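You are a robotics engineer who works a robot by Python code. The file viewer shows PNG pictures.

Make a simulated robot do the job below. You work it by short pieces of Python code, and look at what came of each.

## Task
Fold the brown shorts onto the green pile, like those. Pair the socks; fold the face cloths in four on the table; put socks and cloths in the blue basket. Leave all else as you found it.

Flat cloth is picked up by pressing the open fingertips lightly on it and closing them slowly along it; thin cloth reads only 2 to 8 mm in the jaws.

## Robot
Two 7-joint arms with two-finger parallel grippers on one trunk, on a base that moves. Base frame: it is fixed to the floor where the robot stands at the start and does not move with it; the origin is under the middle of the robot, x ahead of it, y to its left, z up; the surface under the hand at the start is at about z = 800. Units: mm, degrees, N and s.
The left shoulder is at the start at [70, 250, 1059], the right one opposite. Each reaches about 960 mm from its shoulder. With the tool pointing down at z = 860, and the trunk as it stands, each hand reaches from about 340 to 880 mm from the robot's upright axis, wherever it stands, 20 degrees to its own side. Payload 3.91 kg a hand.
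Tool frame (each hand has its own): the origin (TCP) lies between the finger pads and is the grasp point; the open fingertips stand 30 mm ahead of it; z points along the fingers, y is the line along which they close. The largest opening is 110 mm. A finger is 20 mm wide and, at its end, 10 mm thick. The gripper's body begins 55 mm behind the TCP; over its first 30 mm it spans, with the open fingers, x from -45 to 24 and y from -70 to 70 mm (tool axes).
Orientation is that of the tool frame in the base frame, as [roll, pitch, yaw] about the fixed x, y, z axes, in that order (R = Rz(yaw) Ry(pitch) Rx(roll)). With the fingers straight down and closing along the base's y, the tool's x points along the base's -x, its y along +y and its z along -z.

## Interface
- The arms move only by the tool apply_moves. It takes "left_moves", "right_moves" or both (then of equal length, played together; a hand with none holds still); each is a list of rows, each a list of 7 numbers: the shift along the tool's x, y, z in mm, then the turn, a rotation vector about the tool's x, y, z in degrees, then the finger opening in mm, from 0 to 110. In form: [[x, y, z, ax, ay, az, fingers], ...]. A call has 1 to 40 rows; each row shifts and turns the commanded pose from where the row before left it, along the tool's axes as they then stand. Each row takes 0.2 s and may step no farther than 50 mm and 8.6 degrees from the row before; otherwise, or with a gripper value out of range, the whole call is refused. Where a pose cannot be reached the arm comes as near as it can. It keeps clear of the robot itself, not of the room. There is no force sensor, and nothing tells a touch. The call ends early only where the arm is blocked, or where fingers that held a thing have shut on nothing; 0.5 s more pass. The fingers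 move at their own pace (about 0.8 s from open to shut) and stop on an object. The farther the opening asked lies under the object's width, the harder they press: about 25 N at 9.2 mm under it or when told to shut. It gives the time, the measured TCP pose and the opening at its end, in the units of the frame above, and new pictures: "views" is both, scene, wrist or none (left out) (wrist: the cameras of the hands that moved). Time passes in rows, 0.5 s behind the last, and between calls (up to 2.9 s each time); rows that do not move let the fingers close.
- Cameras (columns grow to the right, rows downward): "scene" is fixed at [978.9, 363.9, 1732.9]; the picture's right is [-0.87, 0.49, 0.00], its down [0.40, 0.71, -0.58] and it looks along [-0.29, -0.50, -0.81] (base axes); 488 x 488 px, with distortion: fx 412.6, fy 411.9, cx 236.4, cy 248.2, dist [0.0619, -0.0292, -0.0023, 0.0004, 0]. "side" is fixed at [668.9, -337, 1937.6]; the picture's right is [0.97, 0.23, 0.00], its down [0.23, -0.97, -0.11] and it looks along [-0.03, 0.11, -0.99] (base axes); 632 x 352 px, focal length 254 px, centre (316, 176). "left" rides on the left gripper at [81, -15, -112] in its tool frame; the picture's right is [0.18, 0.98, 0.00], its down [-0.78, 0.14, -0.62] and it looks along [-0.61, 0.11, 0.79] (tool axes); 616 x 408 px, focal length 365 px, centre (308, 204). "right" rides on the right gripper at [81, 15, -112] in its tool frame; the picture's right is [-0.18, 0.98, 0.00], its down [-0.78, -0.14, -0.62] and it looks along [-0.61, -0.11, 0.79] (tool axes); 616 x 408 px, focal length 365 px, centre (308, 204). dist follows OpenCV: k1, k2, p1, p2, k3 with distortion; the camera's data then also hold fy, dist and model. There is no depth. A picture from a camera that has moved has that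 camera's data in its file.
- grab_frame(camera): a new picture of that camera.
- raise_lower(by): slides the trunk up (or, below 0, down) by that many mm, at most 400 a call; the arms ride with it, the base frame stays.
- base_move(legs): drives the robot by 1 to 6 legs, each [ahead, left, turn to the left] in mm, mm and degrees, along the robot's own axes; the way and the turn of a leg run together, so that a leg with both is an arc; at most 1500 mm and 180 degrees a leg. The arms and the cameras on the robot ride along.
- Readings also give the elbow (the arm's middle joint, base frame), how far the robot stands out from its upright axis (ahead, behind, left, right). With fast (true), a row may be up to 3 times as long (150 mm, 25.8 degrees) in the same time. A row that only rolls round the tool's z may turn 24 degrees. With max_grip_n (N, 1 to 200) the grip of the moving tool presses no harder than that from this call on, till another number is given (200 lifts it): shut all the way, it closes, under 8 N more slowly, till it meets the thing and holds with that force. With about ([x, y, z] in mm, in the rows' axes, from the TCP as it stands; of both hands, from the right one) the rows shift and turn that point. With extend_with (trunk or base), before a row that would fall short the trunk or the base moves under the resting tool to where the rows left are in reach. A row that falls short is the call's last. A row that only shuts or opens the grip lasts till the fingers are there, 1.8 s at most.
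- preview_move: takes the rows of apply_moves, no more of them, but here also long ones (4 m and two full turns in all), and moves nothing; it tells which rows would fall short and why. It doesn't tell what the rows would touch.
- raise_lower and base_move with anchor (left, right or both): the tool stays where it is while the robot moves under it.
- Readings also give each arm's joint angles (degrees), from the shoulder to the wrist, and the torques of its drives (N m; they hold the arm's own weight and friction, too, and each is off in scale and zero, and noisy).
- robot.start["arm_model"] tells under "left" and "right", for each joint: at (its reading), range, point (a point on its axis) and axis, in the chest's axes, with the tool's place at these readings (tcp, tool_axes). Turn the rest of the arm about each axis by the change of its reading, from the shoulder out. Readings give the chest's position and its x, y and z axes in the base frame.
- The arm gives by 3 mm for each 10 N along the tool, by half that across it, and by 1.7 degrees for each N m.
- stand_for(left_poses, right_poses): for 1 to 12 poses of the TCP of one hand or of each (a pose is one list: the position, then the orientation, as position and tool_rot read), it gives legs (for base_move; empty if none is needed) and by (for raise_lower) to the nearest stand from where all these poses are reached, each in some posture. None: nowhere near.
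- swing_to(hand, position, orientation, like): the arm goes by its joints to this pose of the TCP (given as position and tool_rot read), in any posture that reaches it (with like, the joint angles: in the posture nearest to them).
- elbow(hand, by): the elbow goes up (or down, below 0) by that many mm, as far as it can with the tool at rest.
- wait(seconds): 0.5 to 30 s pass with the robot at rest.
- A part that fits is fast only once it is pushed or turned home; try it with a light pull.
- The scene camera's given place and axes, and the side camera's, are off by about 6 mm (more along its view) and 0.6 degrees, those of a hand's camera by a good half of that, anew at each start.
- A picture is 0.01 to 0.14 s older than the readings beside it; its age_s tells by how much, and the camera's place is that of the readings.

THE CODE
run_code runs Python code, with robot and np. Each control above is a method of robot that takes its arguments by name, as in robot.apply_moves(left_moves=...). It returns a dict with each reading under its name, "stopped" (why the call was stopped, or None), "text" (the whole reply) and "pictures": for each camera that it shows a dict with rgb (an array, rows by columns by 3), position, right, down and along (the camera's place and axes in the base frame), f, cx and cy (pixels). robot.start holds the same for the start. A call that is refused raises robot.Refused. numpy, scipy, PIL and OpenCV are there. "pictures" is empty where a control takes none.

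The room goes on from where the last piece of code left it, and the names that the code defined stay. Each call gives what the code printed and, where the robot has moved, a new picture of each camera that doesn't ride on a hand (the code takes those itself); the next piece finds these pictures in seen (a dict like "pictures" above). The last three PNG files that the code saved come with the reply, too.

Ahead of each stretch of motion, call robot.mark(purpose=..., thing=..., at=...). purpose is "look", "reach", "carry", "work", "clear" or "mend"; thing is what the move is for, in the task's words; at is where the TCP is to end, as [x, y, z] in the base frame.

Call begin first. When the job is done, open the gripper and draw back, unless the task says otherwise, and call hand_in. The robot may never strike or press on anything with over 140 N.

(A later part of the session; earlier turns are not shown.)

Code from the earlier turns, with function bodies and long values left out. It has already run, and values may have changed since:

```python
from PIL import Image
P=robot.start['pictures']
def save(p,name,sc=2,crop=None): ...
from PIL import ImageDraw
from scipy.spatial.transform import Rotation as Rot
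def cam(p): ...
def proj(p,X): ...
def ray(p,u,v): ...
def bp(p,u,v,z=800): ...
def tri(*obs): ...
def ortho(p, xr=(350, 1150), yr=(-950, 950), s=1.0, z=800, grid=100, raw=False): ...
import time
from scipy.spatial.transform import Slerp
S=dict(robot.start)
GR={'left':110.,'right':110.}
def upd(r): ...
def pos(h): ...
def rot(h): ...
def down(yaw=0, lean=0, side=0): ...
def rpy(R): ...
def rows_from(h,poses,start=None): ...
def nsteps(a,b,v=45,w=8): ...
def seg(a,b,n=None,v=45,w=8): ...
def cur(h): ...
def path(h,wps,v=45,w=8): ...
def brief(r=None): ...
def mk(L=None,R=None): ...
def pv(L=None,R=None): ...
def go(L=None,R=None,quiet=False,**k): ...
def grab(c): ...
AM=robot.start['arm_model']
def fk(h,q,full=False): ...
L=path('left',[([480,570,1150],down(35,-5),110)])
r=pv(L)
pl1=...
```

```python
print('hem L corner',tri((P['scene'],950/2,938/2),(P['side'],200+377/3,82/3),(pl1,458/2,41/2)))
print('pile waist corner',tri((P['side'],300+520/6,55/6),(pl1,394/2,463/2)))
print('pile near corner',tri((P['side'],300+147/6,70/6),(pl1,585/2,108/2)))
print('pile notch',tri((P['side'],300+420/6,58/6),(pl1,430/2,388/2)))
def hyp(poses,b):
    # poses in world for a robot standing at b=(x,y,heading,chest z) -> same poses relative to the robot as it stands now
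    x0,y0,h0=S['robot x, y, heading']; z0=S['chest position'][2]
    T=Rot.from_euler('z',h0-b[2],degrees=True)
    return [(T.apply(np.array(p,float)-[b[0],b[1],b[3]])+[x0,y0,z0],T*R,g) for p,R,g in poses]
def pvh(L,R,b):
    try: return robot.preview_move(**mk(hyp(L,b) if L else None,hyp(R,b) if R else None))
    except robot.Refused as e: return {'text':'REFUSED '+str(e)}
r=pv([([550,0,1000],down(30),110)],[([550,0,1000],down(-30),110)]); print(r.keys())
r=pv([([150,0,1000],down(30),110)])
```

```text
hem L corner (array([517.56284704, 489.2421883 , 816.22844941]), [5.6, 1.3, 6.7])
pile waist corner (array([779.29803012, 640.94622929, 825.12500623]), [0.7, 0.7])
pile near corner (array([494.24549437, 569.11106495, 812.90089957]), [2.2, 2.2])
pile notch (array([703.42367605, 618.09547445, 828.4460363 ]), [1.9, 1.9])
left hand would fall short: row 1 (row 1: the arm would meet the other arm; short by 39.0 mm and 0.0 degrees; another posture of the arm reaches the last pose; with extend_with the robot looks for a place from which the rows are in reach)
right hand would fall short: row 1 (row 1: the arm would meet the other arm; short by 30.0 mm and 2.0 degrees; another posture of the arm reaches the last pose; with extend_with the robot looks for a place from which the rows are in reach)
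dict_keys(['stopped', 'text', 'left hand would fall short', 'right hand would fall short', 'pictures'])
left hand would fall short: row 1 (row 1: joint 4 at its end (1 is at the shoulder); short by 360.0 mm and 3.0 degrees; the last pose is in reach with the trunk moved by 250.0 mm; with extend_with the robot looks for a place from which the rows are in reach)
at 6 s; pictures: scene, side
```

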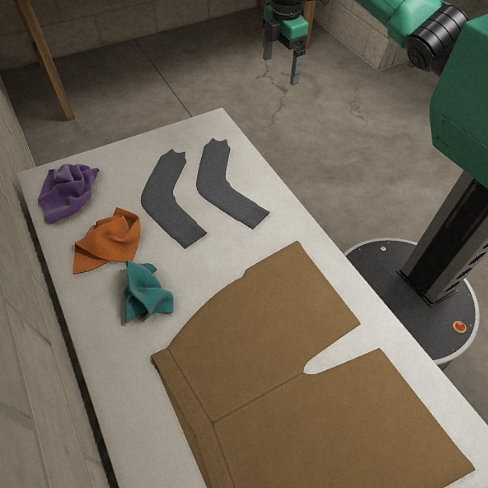

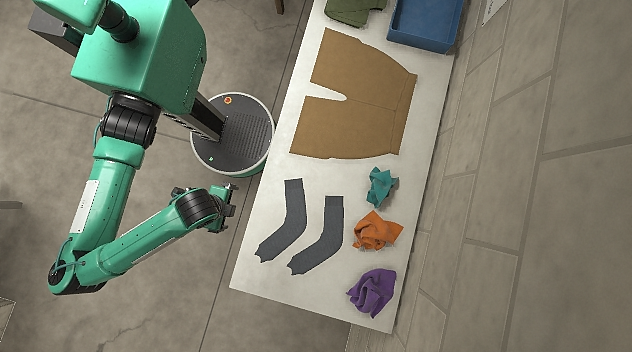

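```python
ZT=810
sc=seen['scene']; sd=seen['side']
for n,(u,v) in dict(hemR=(597,482),hemRin=(720,649),hemLin=(759,696),hemL=(950,938),waistR=(303,712),crotch=(608,745),fly=(428,847)).items():
    print(n,bp(P['scene'],u/2,v/2,ZT).round())
for n,(u,v) in dict(hemR=(268,458),hemRin=(316,288),hemLin=(330,244),hemL=(377,82),waistR=(596,464),waistL=(653,225),crotch=(440,295),fly=(585,331)).items():
    print(n,bp(P['side'],200+u/3,v/3,ZT).round())
print(bp(pl1,458/2,41/2,ZT))
def arc(a,b,hh,R0,R1,g,ts):
    a=np.array(a,float);b=np.array(b,float);out=[]
    rv=(R0.inv()*R1).as_rotvec()
    for t in ts:
        s=(1-np.cos(np.pi*t))/2
        out.append((a+(b-a)*s+[0,0,hh*np.sin(np.pi*t)],R0*Rot.from_rotvec(rv*t),g))
    return out
def tiltx(a,R): return Rot.from_euler('x',a,degrees=True)*R   # a>0: fingertips point to +y
def tilty(a,R): return Rot.from_euler('y',-a,degrees=True)*R  # a>0: fingertips point to +x
H0,H1=[540,470,842],[530,-125,850]; W0,W1=[950,345,842],[942,-20,850]
res=[]
t0=time.time()
def trial(b,nearL,yn,yf,leanN,leanF):
    ts=np.linspace(0,1,7)
    N=arc(H0,H1,170,down(yn),tiltx(leanN,down(yn)),0,ts); F=arc(W0,W1,110,down(yf),tiltx(leanF,down(yf)),0,ts)
    up=lambda Q:[(Q[0][0]+[0,0,150],Q[0][1],0)]+Q
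    N=up(N);F=up(F)
    return pvh(N,F,b) if nearL else pvh(F,N,b)
for b in [(280,100,20,1300),(280,0,30,1300),(300,170,0,1350),(250,-50,30,1250)]:
    print(b,trial(b,True,90,-90,0,0)['text'])
for b in [(280,200,-20,1300),(280,300,-30,1300),(300,170,0,1350),(250,400,-30,1250)]:
    print(b,trial(b,False,-90,90,30,0)['text'])
print(time.time()-t0)
```

```text
hemR [ 492. -143.  810.]
hemRin [507. 137. 810.]
hemLin [506. 206. 810.]
hemL [512. 485. 810.]
waistR [975. -38. 810.]
crotch [692. 167. 810.]
fly [918. 162. 810.]
hemR [ 497. -139.  810.]
hemRin [504. 137. 810.]
hemLin [508. 211. 810.]
hemL [516. 492. 810.]
waistR [979. -32. 810.]
waistL [990. 360. 810.]
crotch [692. 171. 810.]
fly [921. 167. 810.]
[521.58228428 495.04755891 810.        ]
(280, 100, 20, 1300) left hand would fall short: row 7, 8 (row 7: the arm would meet the robot's body; short by 48.0 mm and 0.0 degrees; no clear posture reaches the last pose from here; it does with the base -71.0 mm ahead and -71.0 to the left; with extend_with the robot looks for a place from which the rows are in reach)
(280, 0, 30, 1300) left hand would fall short: row 8 (row 8: the arm would meet the robot's body; short by 67.0 mm and 0.0 degrees; the last pose is in reach with the trunk moved by -600.0 mm; with extend_with the robot looks for a place from which the rows are in reach)
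(300, 170, 0, 1350) left hand would fall short: row 1, 2, 4, 5, 7, 8 (row 1: joint 4 at its end (1 is at the shoulder); short by 116.0 mm and 13.0 degrees; no clear posture reaches the last pose from here; it does with the base -71.0 mm ahead and -71.0 to the left; it does with the tool turned by [-30.0, 0.0, 0.0] degrees about the base axes; with extend_with the robot looks for a place from which the rows are in reach)
right hand would fall short: row 2, 3 (row 2: the arm would meet the robot's body; short by 72.0 mm and 0.0 degrees; another posture of the arm reaches the last pose; with extend_with the robot looks for a place from which the rows are in reach)
(250, -50, 30, 1250) right hand would fall short: row 1, 2, 3 (row 1: joint 4 at its end (1 is at the shoulder); short by 9.0 mm and 2.0 degrees; another posture of the arm reaches the last pose; with extend_with the robot looks for a place from which the rows are in reach)
(280, 200, -20, 1300) right hand would fall short: row 1, 2, 3, 4, 5 (row 1: the arm would meet the robot's body; short by 197.0 mm and 16.0 degrees; another posture of the arm reaches the last pose; with extend_with the robot looks for a place from which the rows are in reach)
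(280, 300, -30, 1300) right hand would fall short: row 1, 2, 3, 4 (row 1: joint 4 at its end (1 is at the shoulder); short by 555.0 mm and 42.0 degrees; another posture of the arm reaches the last pose; with extend_with the robot looks for a place from which the rows are in reach)
(300, 170, 0, 1350) left hand would fall short: row 8 (row 8: the arm would meet the robot's body; short by 47.0 mm and 0.0 degrees; the last pose is in reach with the trunk moved by -100.0 mm; with extend_with the robot looks for a place from which the rows are in reach)
right hand would fall short: row 1, 2, 3, 6, 7, 8 (row 1: the arm would meet the robot's body; short by 49.0 mm and 5.0 degrees; another posture of the arm reaches the last pose; with extend_with the robot looks for a place from which the rows are in reach)
(250, 400, -30, 1250) left hand would fall short: row 7, 8 (row 7: the arm is stretched; short by 22.0 mm and 0.0 degrees; no clear posture reaches the last pose from here; it does with the base 100.0 mm ahead and 0.0 to the left and the trunk moved by -150.0; with extend_with the robot looks for a place from which the rows are in reach)
5.141868829727173
at 6 s; pictures: scene, side
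```

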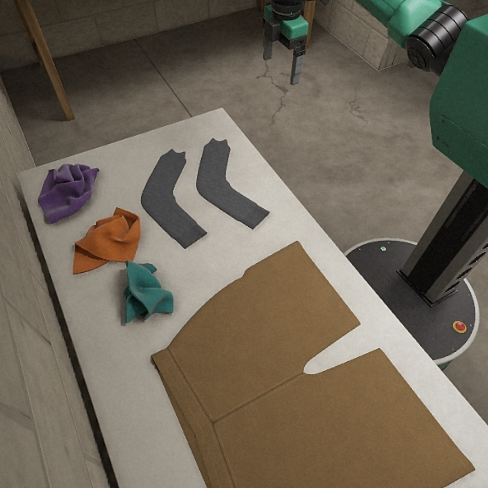

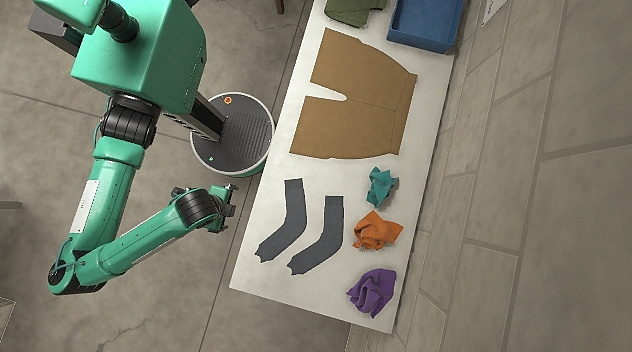

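```python
print('wall foot',bp(pl1,1120/2,372/2,0).round(),bp(pl1,990/2,455/2,0).round(),bp(pl1,800/2,575/2,0).round())
print('chair foot',bp(pl1,1045/2,60/2,0).round(),bp(pl1,1185/2,303/2,0).round(), bp(sd,279,14,0).round())
print('table L corner',bp(pl1,970/2,408/2,ZT).round(),bp(pl1,650/2,0,ZT).round())
for z in (0,30,300,600): print('green thing',z,bp(P['right'],200/2,75/2,z).round(),bp(P['right'],415/2,5/2,z).round())
print('table edge',bp(P['right'],0,122/2,ZT).round(),bp(P['right'],730/2,0,ZT).round())
def relstart(h,b):
    x0,y0,h0=S['robot x, y, heading']; z0=S['chest position'][2]
    T=Rot.from_euler('z',b[2]-h0,degrees=True)
    return (T.apply(pos(h)-[x0,y0,z0])+[b[0],b[1],b[3]],T*rot(h),GR[h])
def trial(b,leanN=0,leanF=0,yn=90,yf=-90):
    ts=np.linspace(0,1,7)
    N=arc(H0,H1,170,down(yn),tiltx(leanN,down(yn)),0,ts); F=arc(W0,W1,110,down(yf),tiltx(leanF,down(yf)),0,ts)
    up=lambda Q:[(Q[0][0]+[0,0,120],Q[0][1],0)]+Q
    N=up(N);F=up(F)
    return pvh(N,F,b)
import itertools
for b in itertools.product([220,250],[-90,-50,0],[25,35],[1200,1260]):
    t=trial(b,0,20)['text']; print(b,' | '.join(x[:95] for x in t.split('\n')))
```

```text
wall foot [ 216. 1782.    0.] [ 510. 1783.    0.] [1025. 1781.    0.]
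chair foot [  49. 1133.    0.] [  60. 1722.    0.] [   4. 1113.    0.]
table L corner [445. 924. 810.] [431. 557. 810.]
green thing 0 [  500. -1042.     0.] [ 469. -699.    0.]
green thing 30 [  496. -1025.    30.] [ 466. -691.   30.]
green thing 300 [ 456. -873.  300.] [ 433. -620.  300.]
green thing 600 [ 412. -704.  600.] [ 397. -540.  600.]
table edge [ 383. -684.  810.] [ 393. -357.  810.]
(220, -90, 25, 1200) right hand would fall short: row 1, 2, 3, 4 (row 1: the arm is stretched; short by 90.0 mm and 
(220, -90, 25, 1260) right hand would fall short: row 1, 2, 3, 4 (row 1: the arm is stretched; short by 97.0 mm and 
(220, -90, 35, 1200) right hand would fall short: row 1, 2, 3 (row 1: joint 4 at its end (1 is at the shoulder); sho
(220, -90, 35, 1260) right hand would fall short: row 1, 2, 3, 4 (row 1: the arm is stretched; short by 46.0 mm and 
(220, -50, 25, 1200) right hand would fall short: row 1, 2, 3, 4 (row 1: joint 4 at its end (1 is at the shoulder); 
(220, -50, 25, 1260) right hand would fall short: row 1, 2, 3, 4 (row 1: the arm is stretched; short by 63.0 mm and 
(220, -50, 35, 1200) left hand would fall short: row 8 (row 8: the arm would meet the robot's body; short by 16.0 mm | right hand would fall short: row 1, 2, 3 (row 1: joint 4 at its end (1 is at the shoulder); sho
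(220, -50, 35, 1260) left hand would fall short: row 8 (row 8: the arm would meet the robot's body; short by 16.0 mm | right hand would fall short: row 1, 2, 3 (row 1: joint 4 at its end (1 is at the shoulder); sho
(220, 0, 25, 1200) right hand would fall short: row 1, 2, 3 (row 1: the arm is stretched; short by 16.0 mm and 3.0
(220, 0, 25, 1260) left hand would fall short: row 8 (row 8: the arm would meet the robot's body; short by 10.0 mm | right hand would fall short: row 1, 2, 3 (row 1: the arm is stretched; short by 23.0 mm and 4.0
(220, 0, 35, 1200) left hand would fall short: row 7, 8 (row 7: the arm would meet the robot's body; short by 14.0
(220, 0, 35, 1260) left hand would fall short: row 7, 8 (row 7: the arm would meet the robot's body; short by 16.0
(250, -90, 25, 1200) right hand would fall short: row 1, 2, 3, 4 (row 1: the arm is stretched; short by 68.0 mm and 
(250, -90, 25, 1260) right hand would fall short: row 1, 2, 3, 4 (row 1: the arm is stretched; short by 74.0 mm and 
(250, -90, 35, 1200) right hand would fall short: row 1, 2, 3 (row 1: the arm is stretched; short by 16.0 mm and 3.0
(250, -90, 35, 1260) right hand would fall short: row 1, 2, 3 (row 1: the arm is stretched; short by 22.0 mm and 4.0
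(250, -50, 25, 1200) right hand would fall short: row 1, 2, 3 (row 1: the arm is stretched; short by 34.0 mm and 6.0
(250, -50, 25, 1260) right hand would fall short: row 1, 2, 3 (row 1: the arm is stretched; short by 40.0 mm and 7.0
(250, -50, 35, 1200) left hand would fall short: row 8 (row 8: the arm would meet the robot's body; short by 16.0 mm
(250, -50, 35, 1260) right hand would fall short: row 2 (row 2: joint 4 at its end (1 is at the shoulder); short by 
(250, 0, 25, 1200) left hand would fall short: row 8 (row 8: the arm would meet the robot's body; short by 15.0 mm | right hand would fall short: row 2 (row 2: joint 4 at its end (1 is at the shoulder); short by 
(250, 0, 25, 1260) left hand would fall short: row 8 (row 8: the arm would meet the robot's body; short by 12.0 mm | right hand would fall short: row 2, 3 (row 2: joint 4 at its end (1 is at the shoulder); short 
(250, 0, 35, 1200) left hand would fall short: row 7, 8 (row 7: the arm would meet the robot's body; short by 14.0
(250, 0, 35, 1260) left hand would fall short: row 7, 8 (row 7: the arm would meet the robot's body; short by 16.0
at 6 s; pictures: scene, side
```

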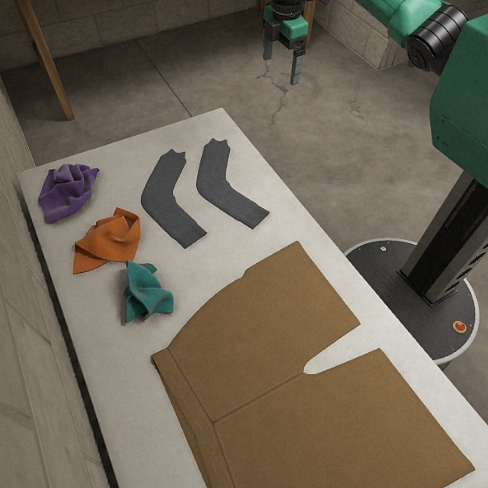

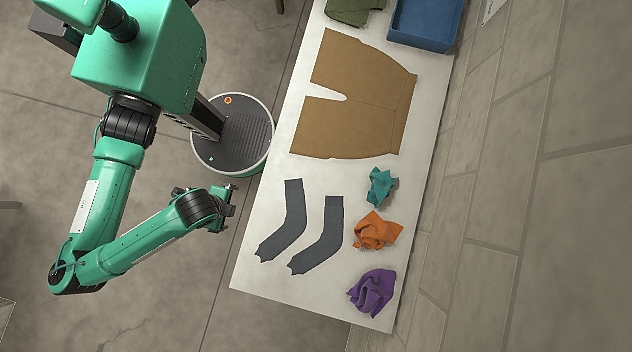

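```python
def trial(b,leanN=0,leanF=0,yn=90,yf=-90,lf0=0):
    ts=np.linspace(0,1,7)
    N=arc(H0,H1,170,down(yn),tiltx(leanN,down(yn)),0,ts); F=arc(W0,W1,110,tiltx(lf0,down(yf)),tiltx(leanF,down(yf)),0,ts)
    up=lambda Q:[(Q[0][0]+[0,0,120],Q[0][1],0)]+Q
    N=up(N);F=up(F)
    return pvh(N,F,b)
def short(t):
    import re
    return ' | '.join(re.sub(r'\(1 is at the shoulder\)','',x).replace('hand would fall short','')[:110] for x in t.split('\n'))
for b in itertools.product([250,280],[-130,-90,-50],[35,45],[1230,1300]):
    t=trial(b,0,20)['text']; print(b,short(t))
```

```text
(250, -130, 35, 1230) right : row 1, 2, 3, 4 (row 1: joint 4 at its end ; short by 55.0 mm and 10.0 degrees; another posture of the 
(250, -130, 35, 1300) right : row 1, 2, 3, 4 (row 1: the arm is stretched; short by 66.0 mm and 12.0 degrees; another posture of the
(250, -130, 45, 1230) right : row 2, 3 (row 2: joint 4 at its end ; short by 120.0 mm and 0.0 degrees; another posture of the arm re
(250, -130, 45, 1300) right : row 1, 2, 3 (row 1: the arm is stretched; short by 15.0 mm and 3.0 degrees; another posture of the arm
(250, -90, 35, 1230) right : row 1, 2, 3 (row 1: joint 4 at its end ; short by 19.0 mm and 4.0 degrees; another posture of the arm 
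(250, -90, 35, 1300) right : row 1, 2, 3 (row 1: the arm is stretched; short by 31.0 mm and 6.0 degrees; another posture of the arm
(250, -90, 45, 1230) left : row 8 (row 8: the arm would meet the robot's body; short by 32.0 mm and 0.0 degrees; the last pose is i
(250, -90, 45, 1300) left : row 8 (row 8: the arm would meet the robot's body; short by 20.0 mm and 0.0 degrees; the last pose is i | right : row 2 (row 2: the arm is stretched; short by 40.0 mm and 0.0 degrees; another posture of the arm reach
(250, -50, 35, 1230) right : row 2 (row 2: joint 4 at its end ; short by 29.0 mm and 0.0 degrees; another posture of the arm reache
(250, -50, 35, 1300) right : row 2, 3 (row 2: joint 4 at its end ; short by 99.0 mm and 0.0 degrees; another posture of the arm rea
(250, -50, 45, 1230) left : row 7, 8 (row 7: the arm would meet the robot's body; short by 13.0 mm and 0.0 degrees; the last pose i
(250, -50, 45, 1300) left : row 7, 8 (row 7: the arm would meet the robot's body; short by 13.0 mm and 0.0 degrees; the last pose i
(280, -130, 35, 1230) right : row 1, 2, 3 (row 1: the arm is stretched; short by 34.0 mm and 6.0 degrees; another posture of the arm
(280, -130, 35, 1300) right : row 1, 2, 3, 4 (row 1: the arm is stretched; short by 45.0 mm and 8.0 degrees; another posture of the 
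(280, -130, 45, 1230) left : row 8 (row 8: the arm would meet the robot's body; short by 6.0 mm and 0.0 degrees; the last pose is in | right : row 2 (row 2: the arm is stretched; short by 20.0 mm and 0.0 degrees; another posture of the arm reach
(280, -130, 45, 1300) right : row 2, 3 (row 2: the arm is stretched; short by 90.0 mm and 0.0 degrees; another posture of the arm re
(280, -90, 35, 1230) right : row 2 (row 2: joint 4 at its end ; short by 80.0 mm and 0.0 degrees; another posture of the arm reache
(280, -90, 35, 1300) right : row 1, 2, 3 (row 1: joint 4 at its end ; short by 9.0 mm and 2.0 degrees; another posture of the arm r
(280, -90, 45, 1230) left : row 7, 8 (row 7: the arm would meet the robot's body; short by 34.0 mm and 0.0 degrees; the last pose i
(280, -90, 45, 1300) left : row 8 (row 8: the arm would meet the robot's body; short by 94.0 mm and 0.0 degrees; the last pose is i
(280, -50, 35, 1230) left : row 7, 8 (row 7: the arm would meet the robot's body; short by 39.0 mm and 0.0 degrees; the last pose i
(280, -50, 35, 1300) right : row 2 (row 2: the arm is stretched; short by 28.0 mm and 0.0 degrees; another posture of the arm reach
(280, -50, 45, 1230) left : row 7, 8 (row 7: the arm would meet the robot's body; short by 81.0 mm and 0.0 degrees; the last pose i
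(280, -50, 45, 1300) left : row 7, 8 (row 7: the arm would meet the robot's body; short by 45.0 mm and 0.0 degrees; the last pose i
at 6 s; pictures: scene, side
```

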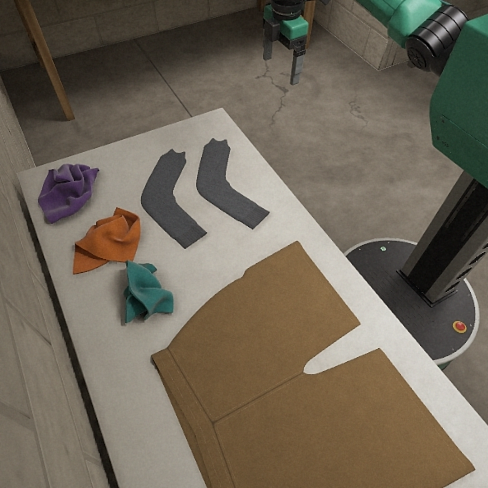

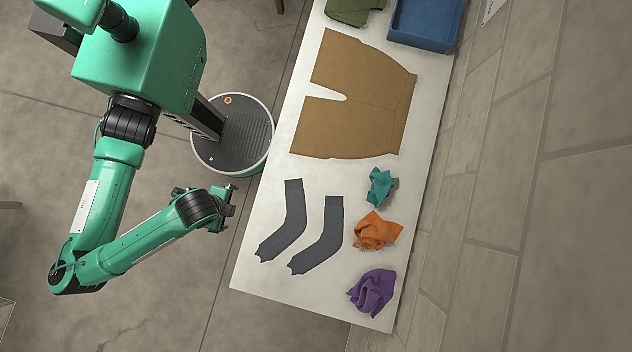

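```python
def trial2(b,dy,leanN=20,leanF=25):
    RN,RF=down(90),down(-90)
    RN1,RF1=tiltx(leanN,RN),tiltx(leanF,RF)
    RNm,RFm=tiltx(leanN/2,RN),tiltx(leanF/2,RF)
    N=[([540,470,950],RN,60),(H0,RN,0),([538,400,930],RN,0),([535,173+dy/2,990],RNm,0)]
    F=[([950,345,950],RF,60),(W0,RF,0),([948,320,890],RF,0),([946,163+dy/2,935],RFm,0)]
    sh=np.array([0,dy,0])
    N+=[(np.array([532,-55,930])+sh,RN1,0),(np.array(H1)+sh,RN1,0)]
    F+=[(np.array([944,5,890])+sh,RF1,0),(np.array(W1)+sh,RF1,0)]
    return pvh(N,F,b)
for b in [(230,60,35,1200),(230,100,30,1200),(220,60,40,1200),(240,80,35,1250),(200,100,35,1200),(240,60,30,1200)]:
  for dy in (220,280):
    print(b,dy,short(trial2(b,dy)['text']))
```

```text
(230, 60, 35, 1200) 220 every row is in reach
(230, 60, 35, 1200) 280 every row is in reach
(230, 100, 30, 1200) 220 every row is in reach
(230, 100, 30, 1200) 280 every row is in reach
(220, 60, 40, 1200) 220 every row is in reach
(220, 60, 40, 1200) 280 every row is in reach
(240, 80, 35, 1250) 220 every row is in reach
(240, 80, 35, 1250) 280 every row is in reach
(200, 100, 35, 1200) 220 left : row 6 (row 6: the arm would meet the robot's body; short by 9.0 mm and 0.0 degrees; the last pose is in
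(200, 100, 35, 1200) 280 every row is in reach
(240, 60, 30, 1200) 220 every row is in reach
(240, 60, 30, 1200) 280 every row is in reach
at 6 s; pictures: scene, side
```

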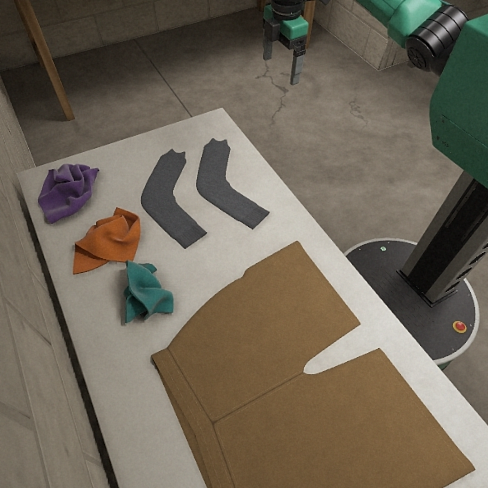

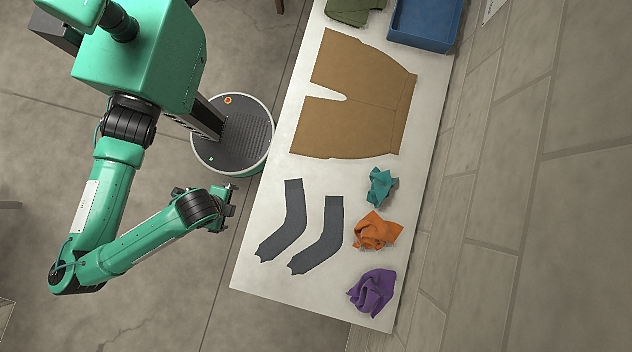

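```python
from scipy.interpolate import PchipInterpolator
def leg_to(x,y,hd):
    x0,y0,h0=S['robot x, y, heading']; th=np.radians(hd-h0)
    d=Rot.from_euler('z',-h0,degrees=True).apply([x-x0,y-y0,0])[:2]
    if abs(th)<1e-3: v=d
    else:
        V=np.array([[np.sin(th),-(1-np.cos(th))],[1-np.cos(th),np.sin(th)]])/th; v=np.linalg.solve(V,d)
    return [float(v[0]),float(v[1]),float(hd-h0)]
def drive(x,y,hd=None,**k):
    hd=S['robot x, y, heading'][2] if hd is None else hd
    r=upd(robot.base_move(legs=[leg_to(x,y,hd)],**k)); brief()
    if r['stopped']: print(r['text'][:500])
    return r
def flow(WL=None,WR=None,v=45,w=8,ease=True,starts=None):
    # smooth path through waypoints; both hands have the same number of waypoints and pass them together
    hs=[(h,W) for h,W in(('left',WL),('right',WR)) if W]
    Ws={h:[(starts or {}).get(h) or cur(h)]+[(np.array(p,float),R,g) for p,R,g in W] for h,W in hs}
    m=len(hs[0][1])
    dur=[max(max(np.linalg.norm(W[i+1][0]-W[i][0])/v,np.degrees((W[i][1].inv()*W[i+1][1]).magnitude())/w,1e-2) for W in Ws.values()) for i in range(m)]
    T=np.r_[0,np.cumsum(dur)]
    tt=np.linspace(0,T[-1],600); dense={}
    for h,W in Ws.items():
        f=PchipInterpolator(T,np.array([x[0] for x in W])) if m>1 else (lambda t,W=W:W[0][0]+np.outer(np.atleast_1d(t)/T[-1],W[1][0]-W[0][0]))
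        dense[h]=(f,Slerp(T,Rot.concatenate([x[1] for x in W])),np.array([x[2] for x in W],float))
    ds=np.zeros(599)
    for f,sl,g in dense.values():
        Rr=sl(np.clip(tt,0,T[-1])); ds=np.maximum(ds,np.maximum(np.linalg.norm(np.diff(f(tt),axis=0),axis=1)/v,np.degrees((Rr[:-1].inv()*Rr[1:]).magnitude())/w))
    s=np.r_[0,np.cumsum(ds+1e-9)]
    n=max(1,int(np.ceil(s[-1]-1e-3+(1.0 if ease and s[-1]>1.2 else 0))))
    wts=np.ones(n)
    if ease and n>2: wts[0]=.6; wts[-1]=.4
    ti=np.clip(np.interp(np.cumsum(wts)/wts.sum()*s[-1],s,tt),0,T[-1])
    out={}
    for h,(f,sl,g) in dense.items():
        pp=f(ti); RR=sl(ti); gg=np.interp(ti,T,g)
        out[h]=[(pp[i],RR[i],float(round(gg[i],1))) for i in range(n)]
    return out.get('left'),out.get('right')
def mv(WL=None,WR=None,v=45,w=8,check=True,quiet=False,**k):
    L,R=flow(WL,WR,v,w)
    return run(L,R,check,quiet,**k)
def run(L,R,check=True,quiet=False,**k):
    n=max(len(L or []),len(R or []))
    for i in range(0,n,40):
        l=L[i:i+40] if L else None; rr=R[i:i+40] if R else None
        if check:
            t=robot.preview_move(**mk(l,rr))['text']
            if 'every row' not in t: print('NOT MOVED:',t); raise RuntimeError('preview')
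        r=go(l,rr,quiet=quiet,**k)
        if r['stopped']: raise RuntimeError('stopped')
    return r
robot.mark(purpose='reach',thing='brown shorts',at=[540,470,930])
drive(230,70,33)
mv([([540,455,930],down(90),60)],[([945,335,930],down(-90),60)])
pl2=grab('left');pr2=grab('right')
save(np.vstack([pl2['rgb'],pr2['rgb']]),'a.png',1.6)
```

```text
t 8.2 stopped None base [226.2, 69.5, 32.9] chest [228.2, 70.7, 1198.9]
  left [313.7, 807.8, 1151.8] [-179.8, -4.8, -112.1] w 110.0 elb [-5.0, 686.9, 1220.2] q [104.1, 81.9, -84.6, 94.8, -82.2, 112.0, -130.1]
  right [793.3, -47.6, 1176.7] [179.8, 0.5, -146.9] w 110.0 elb [683.9, -393.1, 1279.0] q [150.3, 78.0, -127.4, 122.1, -69.1, 102.2, -137.4]
t 12.7 stopped None base [226.3, 69.6, 32.9] chest [231.5, 73.5, 1199.9]
  left [541.9, 456.5, 929.3] [-179.9, -0.3, -90.0] w 61.6 elb [264.0, 700.1, 1168.1] q [84.5, 42.8, -96.5, 120.2, -98.8, 83.0, -45.0]
  right [945.2, 336.1, 930.0] [-179.7, 0.1, 90.1] w 61.0 elb [801.1, 16.9, 1255.9] q [100.0, 18.0, -124.8, 61.7, -64.9, 67.8, -21.2]
at 13 s; pictures: scene, side, a.png
```

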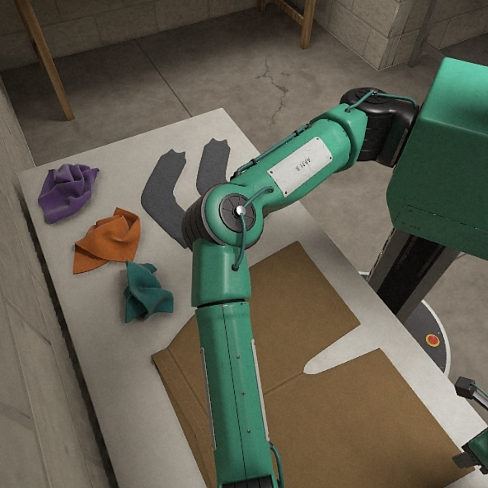

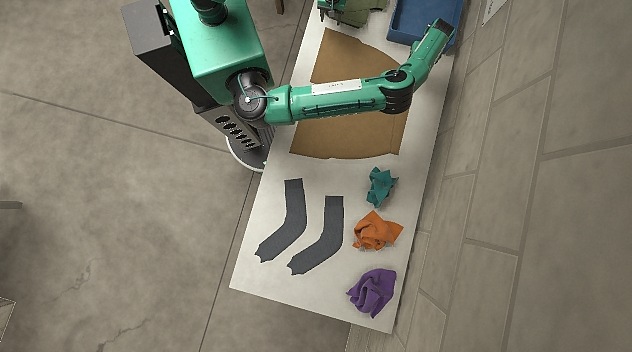

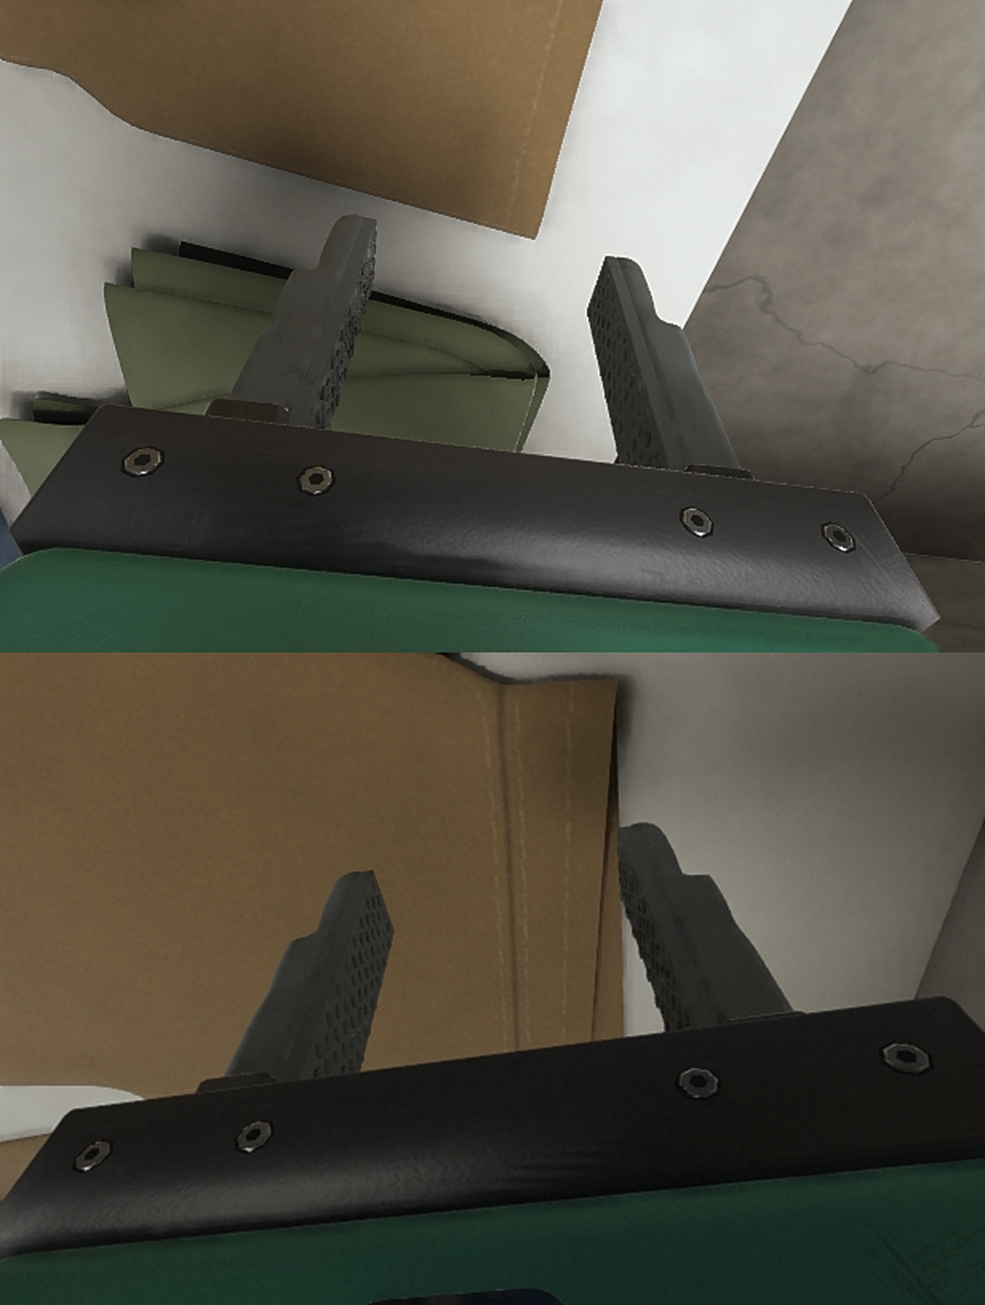

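```python
print('hemL',tri((pl1,458/2,41/2),(pl2,535/1.6,239/1.6)))
print('hemL',tri((pl1,458/2,41/2),(pl2,535/1.6,239/1.6),(P['scene'],950/2,938/2),(P['side'],200+377/3,82/3)))
print('waistL',tri((pr2,616/1.6,(679-653)/1.6),(P['side'],200+653/3,225/3)))
for z in (800,805,810,815): print(z,bp(pl2,535/1.6,239/1.6,z).round(1),bp(pr2,616/1.6,(679-653)/1.6,z).round(1))
print('green hem top',tri((pl2,105/1.6,284/1.6),(P['side'],300+405/6,165/6)))
def tips(h,w=None):
    w=S[h+'_gripper_width'] if w is None else w
    return np.array([pos(h)+rot(h).apply([x,s*w/2,30]) for s in(-1,1) for x in(-10,10)])
def over(p,X,sc=2,col=(255,0,0)):
    im=Image.fromarray(p['rgb']).resize((p['rgb'].shape[1]*sc,p['rgb'].shape[0]*sc),Image.LANCZOS); d=ImageDraw.Draw(im)
    for u,v in proj(p,X): d.ellipse([(u+.0)*sc-3,(v+.0)*sc-3,u*sc+3,v*sc+3],outline=col)
    return np.array(im)
Image.fromarray(np.vstack([over(pl2,tips('left'))[150:600],over(pr2,tips('right'))[100:550]])).save('a.png')
Image.fromarray(np.hstack([ortho(pl2,xr=(420,820),yr=(400,750),s=2,z=808,grid=50),ortho(pr2,xr=(680,1080),yr=(100,420),s=2,z=808,grid=50)])).save('b.png')
print(S['left_joint torques'],S['right_joint torques'])
```

```text
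hemL (array([517.2011333 , 494.37455007, 821.7011777 ]), [2.3, 2.3])
hemL (array([517.10730269, 490.01298829, 818.80383399]), [6.1, 4.4, 6.3, 3.2])
waistL (array([994.33868713, 364.3825854 , 802.4737053 ]), [2.4, 2.4])
800 [511.4 504.5 800. ] [997.1 363.4 800. ]
805 [512.3 501.9 805. ] [996.4 364.5 805. ]
810 [513.2 499.2 810. ] [995.7 365.6 810. ]
815 [514.1 496.5 815. ] [994.9 366.7 815. ]
green hem top (array([711.06067791, 555.07675749, 802.19297545]), [8.2, 8.2])
[22.05, 0.28, 9.21, 2.08, 0.14, 0.1, 0.01] [36.21, 0.44, 8.51, -3.9, -0.01, 0.1, 0.02]
at 13 s; pictures: a.png, b.png
```

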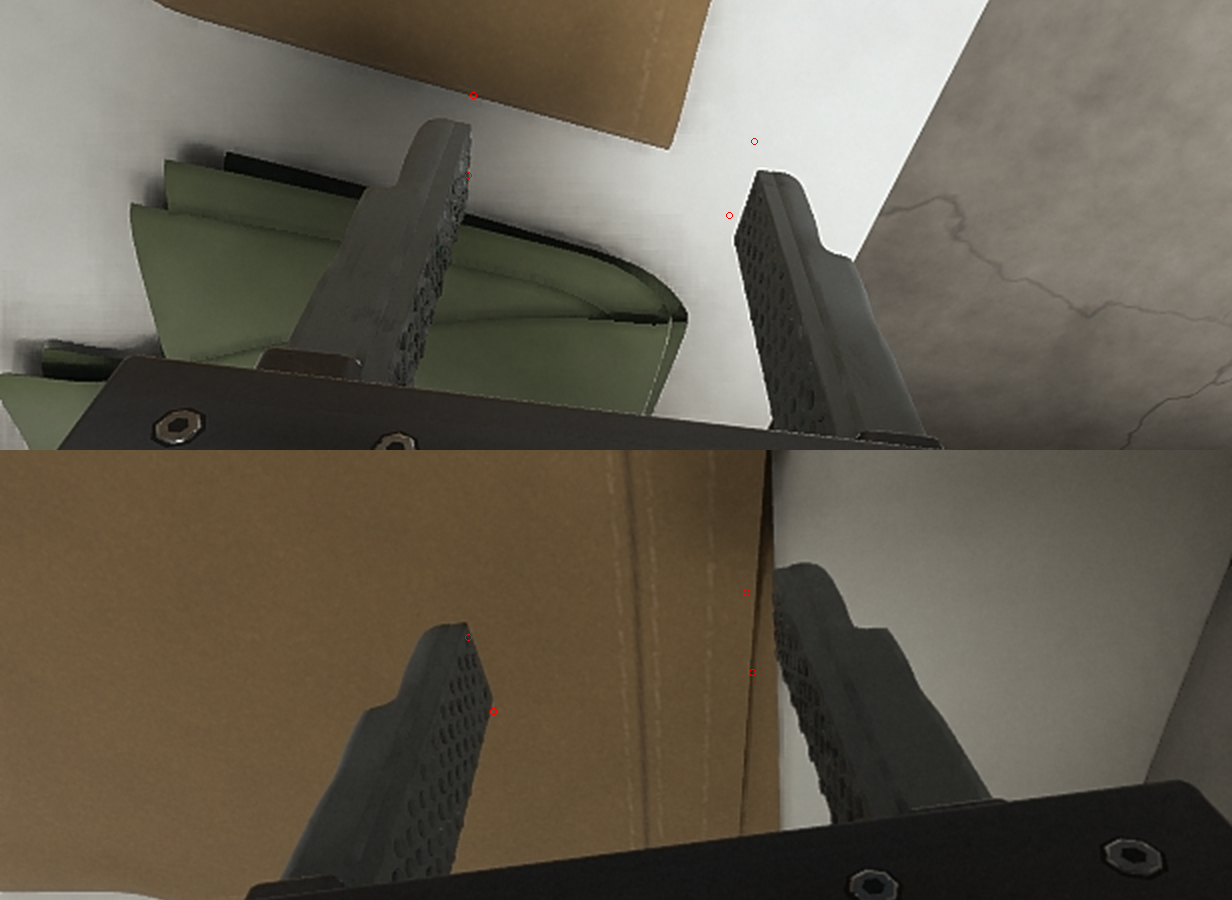

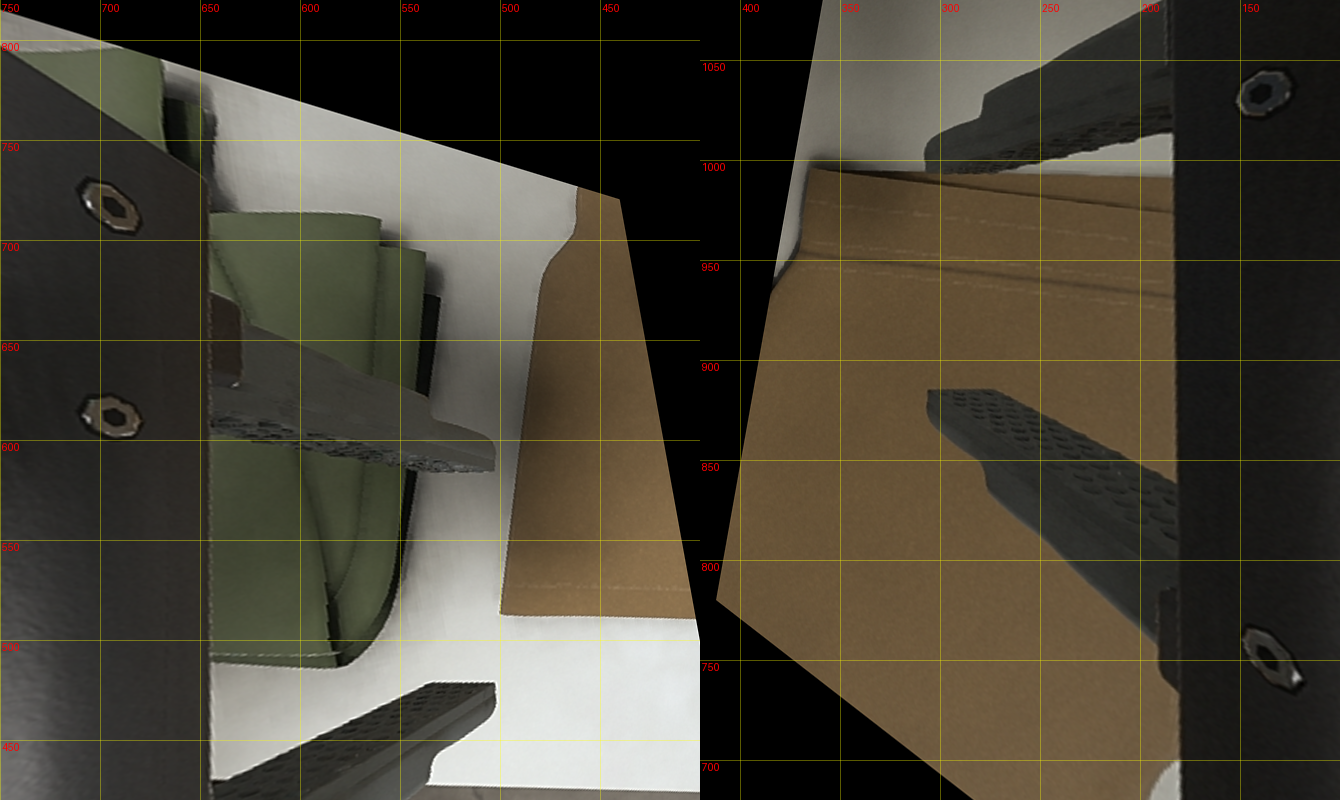

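```python
from scipy.optimize import least_squares
def toolcam(h,p,tp,tR):
    R,K,d,c=cam(p); return R@tR.as_matrix(), tR.inv().apply(c-tp)
obsF={'left':[(110,[(355,258),(357,333),(864,337),(833,404)]),(61.6,[(470,274),(467,346),(759,321),(735,390)])],
      'right':[(110,[(355,292),(387,365),(900,200),(896,275)]),(61.0,[(466,273),(493,350),(774,220),(776,295)])]}
CAL={}
for h,p in(('left',pl2),('right',pr2)):
    Rc,cc=toolcam(h,p,pos(h),rot(h)); K=cam(p)[1]
    def f(x):
        R=Rot.from_rotvec(np.radians(x[3:6])).as_matrix()@Rc; c=cc+x[:3]; e=[]
        for w,uv in obsF[h]:
            X=np.array([[sx*x[6],s*(w/2+x[7]),30] for s in(-1,1) for sx in(1,-1)])
            Y=(X-c)@R.T; u=Y[:,:2]/Y[:,2:]*K[0,0]+K[:2,2]
            e+=list((u-np.array(uv)/2).ravel())
        return np.r_[e,x[:3]/4,x[3:6]/.35,(x[6]-10)/1,x[7]/1]
    s=least_squares(f,np.r_[np.zeros(6),10,0]); print(h,cc.round(1),s.x.round(2),np.abs(s.fun[:16]).max().round(2))
    CAL[h]=(s.x[:3],Rot.from_rotvec(np.radians(s.x[3:6])).as_matrix(),Rc)
def fix(p,h):
    dt,dR,Rc=CAL[h]; R,K,d,c=cam(p); T=Rc.T@R   # T^T = tool->world
    q=dict(p); q['position']=c+T.T@dt; R2=dR@R; q['right'],q['down'],q['along']=R2; q['raw']=p; return q
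def grab(c):
    p=robot.grab_frame(camera=c)['pictures'][c]
    return fix(p,c) if c in CAL else p
fl0,fr0,fl1,fl2,fr2=fix(P['left'],'left'),fix(P['right'],'right'),fix(pl1,'left'),fix(pl2,'left'),fix(pr2,'right')
print('hemL',tri((fl1,458/2,41/2),(fl2,535/1.6,239/1.6)))
print('hemL',tri((fl1,458/2,41/2),(fl2,535/1.6,239/1.6),(P['scene'],950/2,938/2),(P['side'],200+377/3,82/3)))
print('waistL',tri((fr2,616/1.6,(679-653)/1.6),(P['side'],200+653/3,225/3)))
for z in (800,805,810,815): print(z,bp(fl2,535/1.6,239/1.6,z).round(1),bp(fr2,616/1.6,(679-653)/1.6,z).round(1))
Image.fromarray(np.hstack([ortho(fl2,xr=(420,820),yr=(400,750),s=2,z=808,grid=50),ortho(fr2,xr=(680,1080),yr=(100,420),s=2,z=808,grid=50)])).save('b.png')
```

```text
left [  81.9  -13.5 -112.3] [ 4.15 -0.88  3.56 -0.13  0.09  0.03  9.43  0.75] 1.34
right [  81.1   15.6 -112.7] [-7.31 -4.    5.77  0.02  0.04 -0.61  9.01  1.23] 2.25
hemL (array([516.38407907, 490.6589723 , 814.05599824]), [0.4, 0.4])
hemL (array([516.33056767, 487.9220134 , 816.54653206]), [3.1, 1.0, 4.0, 0.7])
waistL (array([990.5261066 , 359.24157125, 810.90982772]), [1.1, 1.1])
800 [513.5 497.9 800. ] [993.2 356.6 800. ]
805 [514.4 495.2 805. ] [992.5 357.7 805. ]
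810 [515.3 492.6 810. ] [991.7 358.8 810. ]
815 [516.2 489.9 815. ] [991. 360. 815.]
at 13 s; pictures: b.png
```

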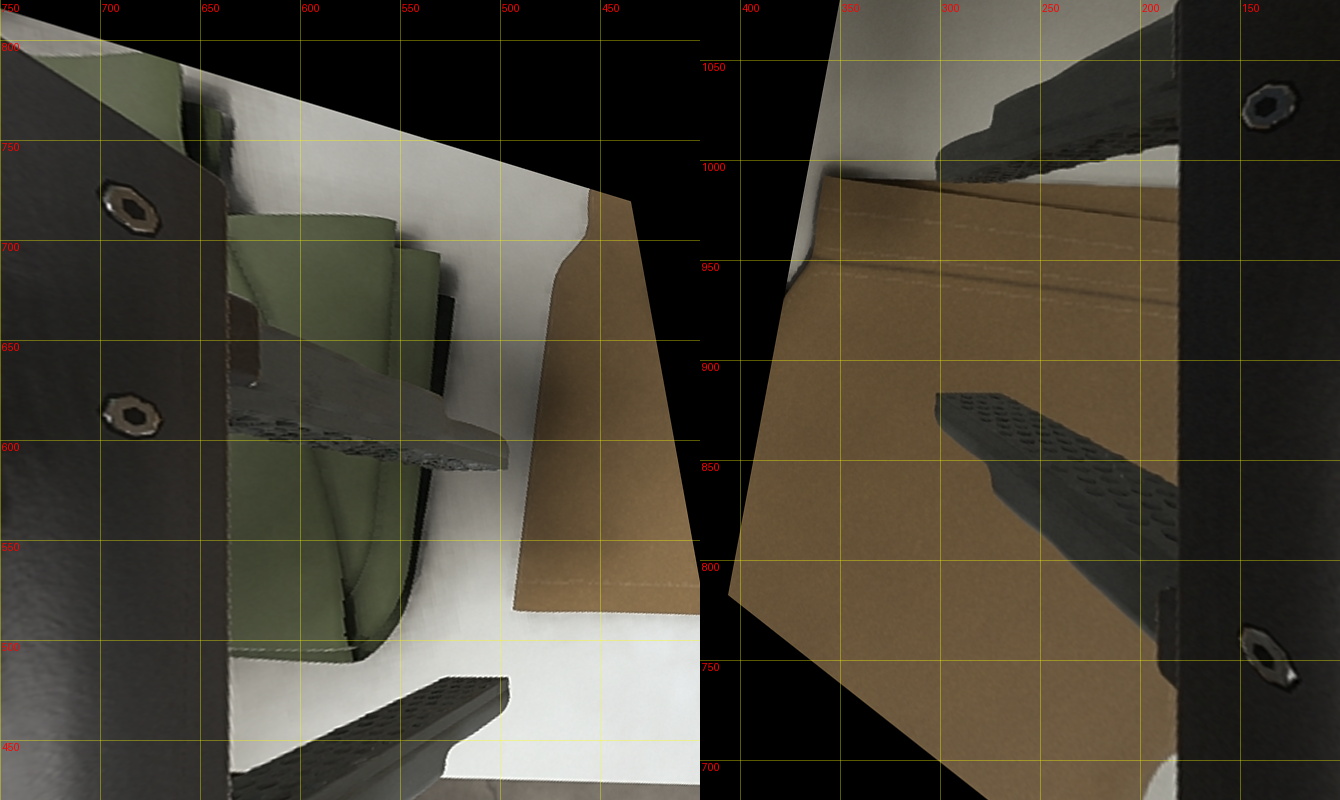

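```python
def tq(): print('  tq L',S['left_joint torques'],'R',S['right_joint torques'])
def force(h):
    q=S[h+'_joint angles']; tcp,T,pts,axs=fk(h,q,True)
    J=np.array([np.cross(axs[i],(tcp-pts[i])/1000) for i in range(7)])
    return J
robot.mark(purpose='reach',thing='brown shorts',at=[553,474,840])
mv([([553,474,870],down(85),52),([553,474,849],down(85),52)],[([954,347,870],down(-90),52),([954,347,849],down(-90),52)],v=30); tq()
T0={h:np.array(S[h+'_joint torques']) for h in('left','right')}; Z0={h:pos(h) for h in T0}
def rel(L=None,R=None,**k):
    kw={}
    if L: kw['left_moves']=[[float(x) for x in r] for r in L]; GR['left']=L[-1][6]
    if R: kw['right_moves']=[[float(x) for x in r] for r in R]; GR['right']=R[-1][6]
    r=upd(robot.apply_moves(**kw,**k))
    if r['stopped']: print('STOPPED',r['text'][:400])
    return r
rel([[0,0,6,0,0,0,52],[0,0,4,0,0,0,52]],[[0,0,6,0,0,0,52],[0,0,4,0,0,0,52]]); brief(); tq()
for h in T0: print(h,pos(h)-Z0[h],'dTq',(np.array(S[h+'_joint torques'])-T0[h]).round(2),'Jz',force(h)[:,2].round(2))
a=grab('left');b=grab('right'); save(np.vstack([a['rgb'][:300],b['rgb'][:300]]),'a.png',2)
```

```text
t 14.1 stopped None base [226.3, 69.6, 32.9] chest [231.5, 73.6, 1199.9]
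  left [553.2, 474.4, 849.2] [179.6, 0.0, -95.2] w 51.6 elb [268.0, 694.0, 1131.0] q [77.8, 41.4, -100.4, 113.2, -106.0, 77.3, -53.9]
  right [955.2, 346.5, 848.9] [179.8, 0.1, 90.0] w 52.0 elb [795.0, 45.2, 1196.8] q [91.2, 14.1, -124.8, 52.5, -66.8, 63.9, -24.2]
  tq L [22.39, 1.7, 9.33, 2.85, 0.09, 0.05, -0.01] R [37.17, 0.51, 7.65, -3.35, 0.02, 0.12, 0.01]
t 15.0 stopped None base [226.3, 69.6, 32.9] chest [231.6, 73.6, 1199.9]
  left [552.9, 474.5, 838.5] [179.6, 0.0, -95.1] w 51.6 elb [269.0, 692.9, 1125.0] q [76.9, 41.2, -100.8, 112.5, -107.0, 76.5, -53.9]
  right [954.9, 346.8, 839.2] [179.8, 0.1, 90.0] w 52.0 elb [794.2, 47.0, 1189.9] q [90.2, 13.8, -124.8, 51.7, -67.0, 63.3, -24.4]
  tq L [22.61, 0.5, 9.24, 2.41, 0.01, 0.03, -0.03] R [36.17, -0.09, 7.79, -3.7, 0.08, 0.17, -0.07]
left [ -0.3   0.1 -10.7] dTq [ 0.22 -1.2  -0.09 -0.44 -0.08 -0.02 -0.02] Jz [ 0.42 -0.02  0.34  0.1  -0.    0.   -0.  ]
right [-0.3  0.3 -9.7] dTq [-1.   -0.6   0.14 -0.35  0.06  0.05 -0.08] Jz [ 0.69  0.    0.24 -0.14 -0.   -0.   -0.  ]
at 15 s; pictures: scene, side, a.png
```

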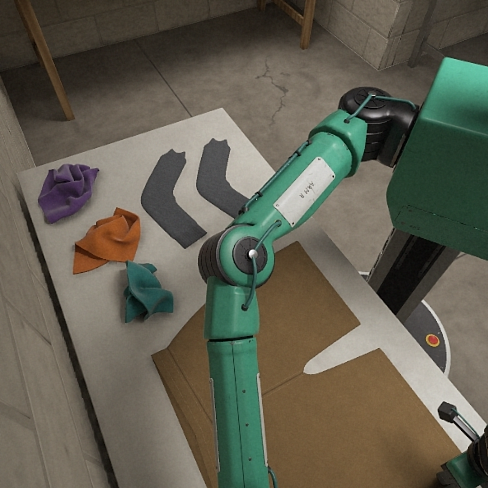

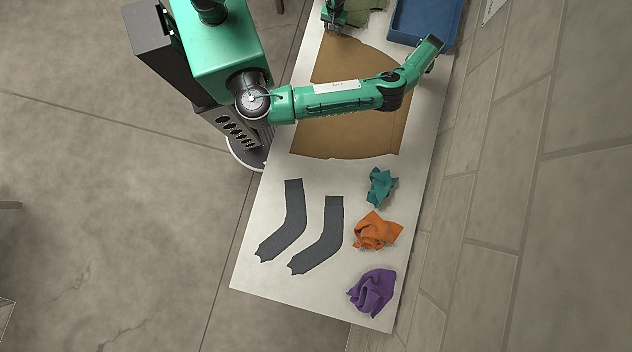

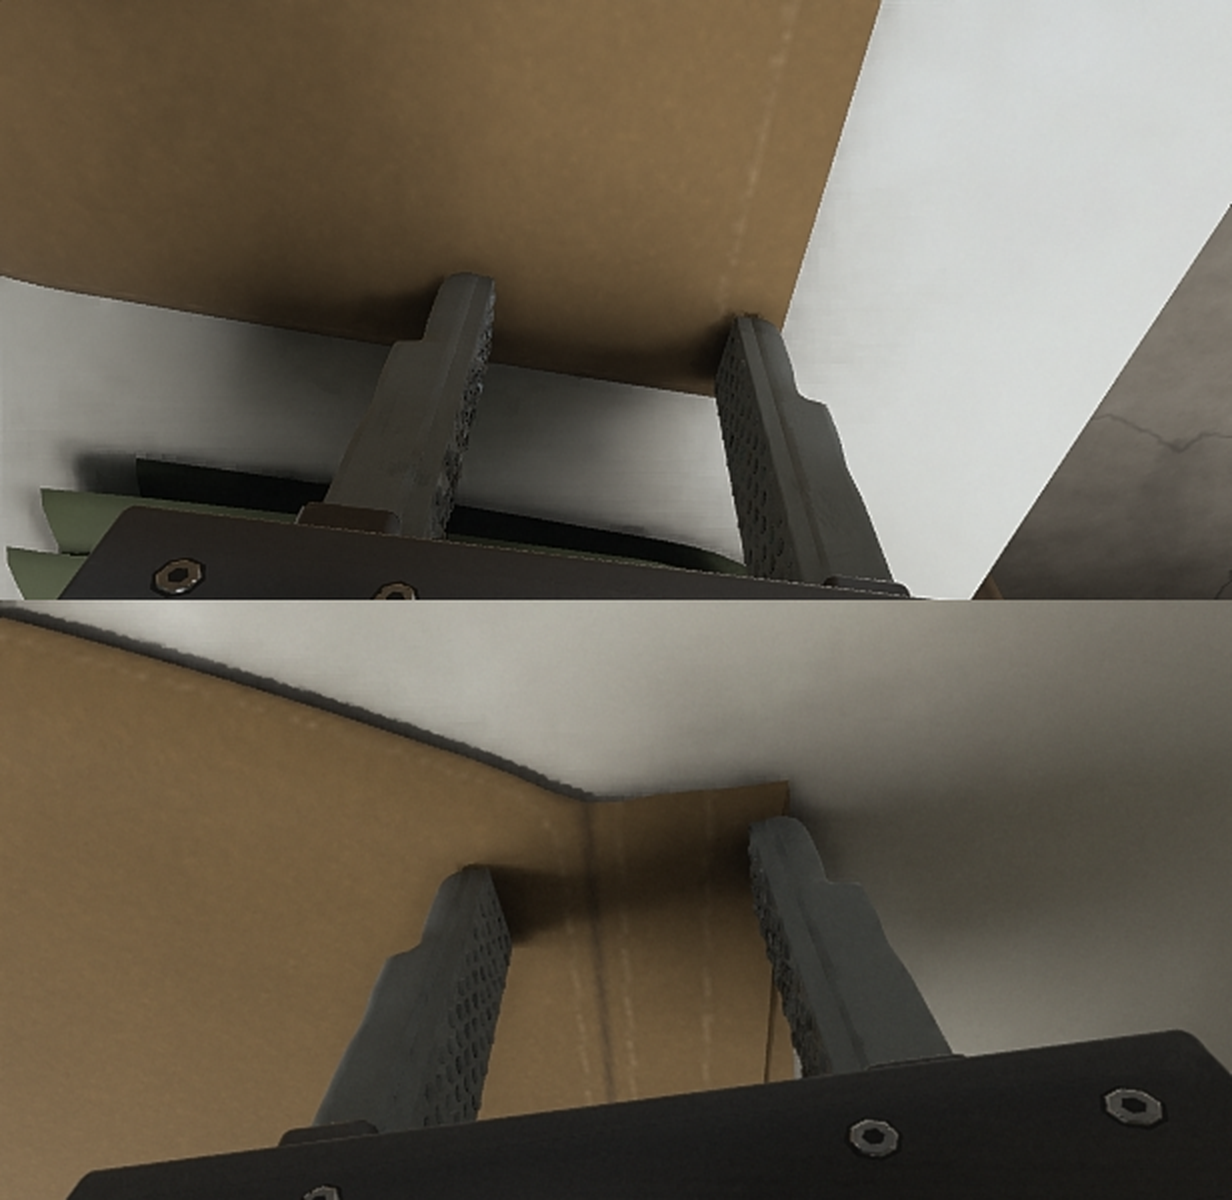

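```python
def press(dl=None,dr=None):
    T0={h:np.array(S[h+'_joint torques']) for h in('left','right')}; Z0={h:pos(h) for h in T0}
    rel([[0,0,dl,0,0,0,GR['left']]] if dl is not None else None,[[0,0,dr,0,0,0,GR['right']]] if dr is not None else None)
    for h in T0: print(h,pos(h),(pos(h)-Z0[h]).round(1),'dTq',(np.array(S[h+'_joint torques'])-T0[h]).round(2),'Jz',force(h)[:,2].round(2))
def hands(name='a.png',n=300):
    a=grab('left');b=grab('right'); save(np.vstack([a['rgb'][:n],b['rgb'][:n]]),name,2); return a,b
press(4,4); a,b=hands()
```

```text
left [552.9 474.4 835.5] [ 0.  -0.1 -3. ] dTq [-2.14 -0.16 -0.02 -0.22  0.1  -0.04 -0.07] Jz [ 0.42 -0.02  0.34  0.1  -0.    0.   -0.  ]
right [954.9 347.  836.9] [ 0.   0.2 -2.3] dTq [-3.24 -0.62 -1.44  0.23 -0.14 -0.45 -0.01] Jz [ 0.69  0.    0.24 -0.14 -0.   -0.   -0.  ]
at 16 s; pictures: scene, side, a.png
```

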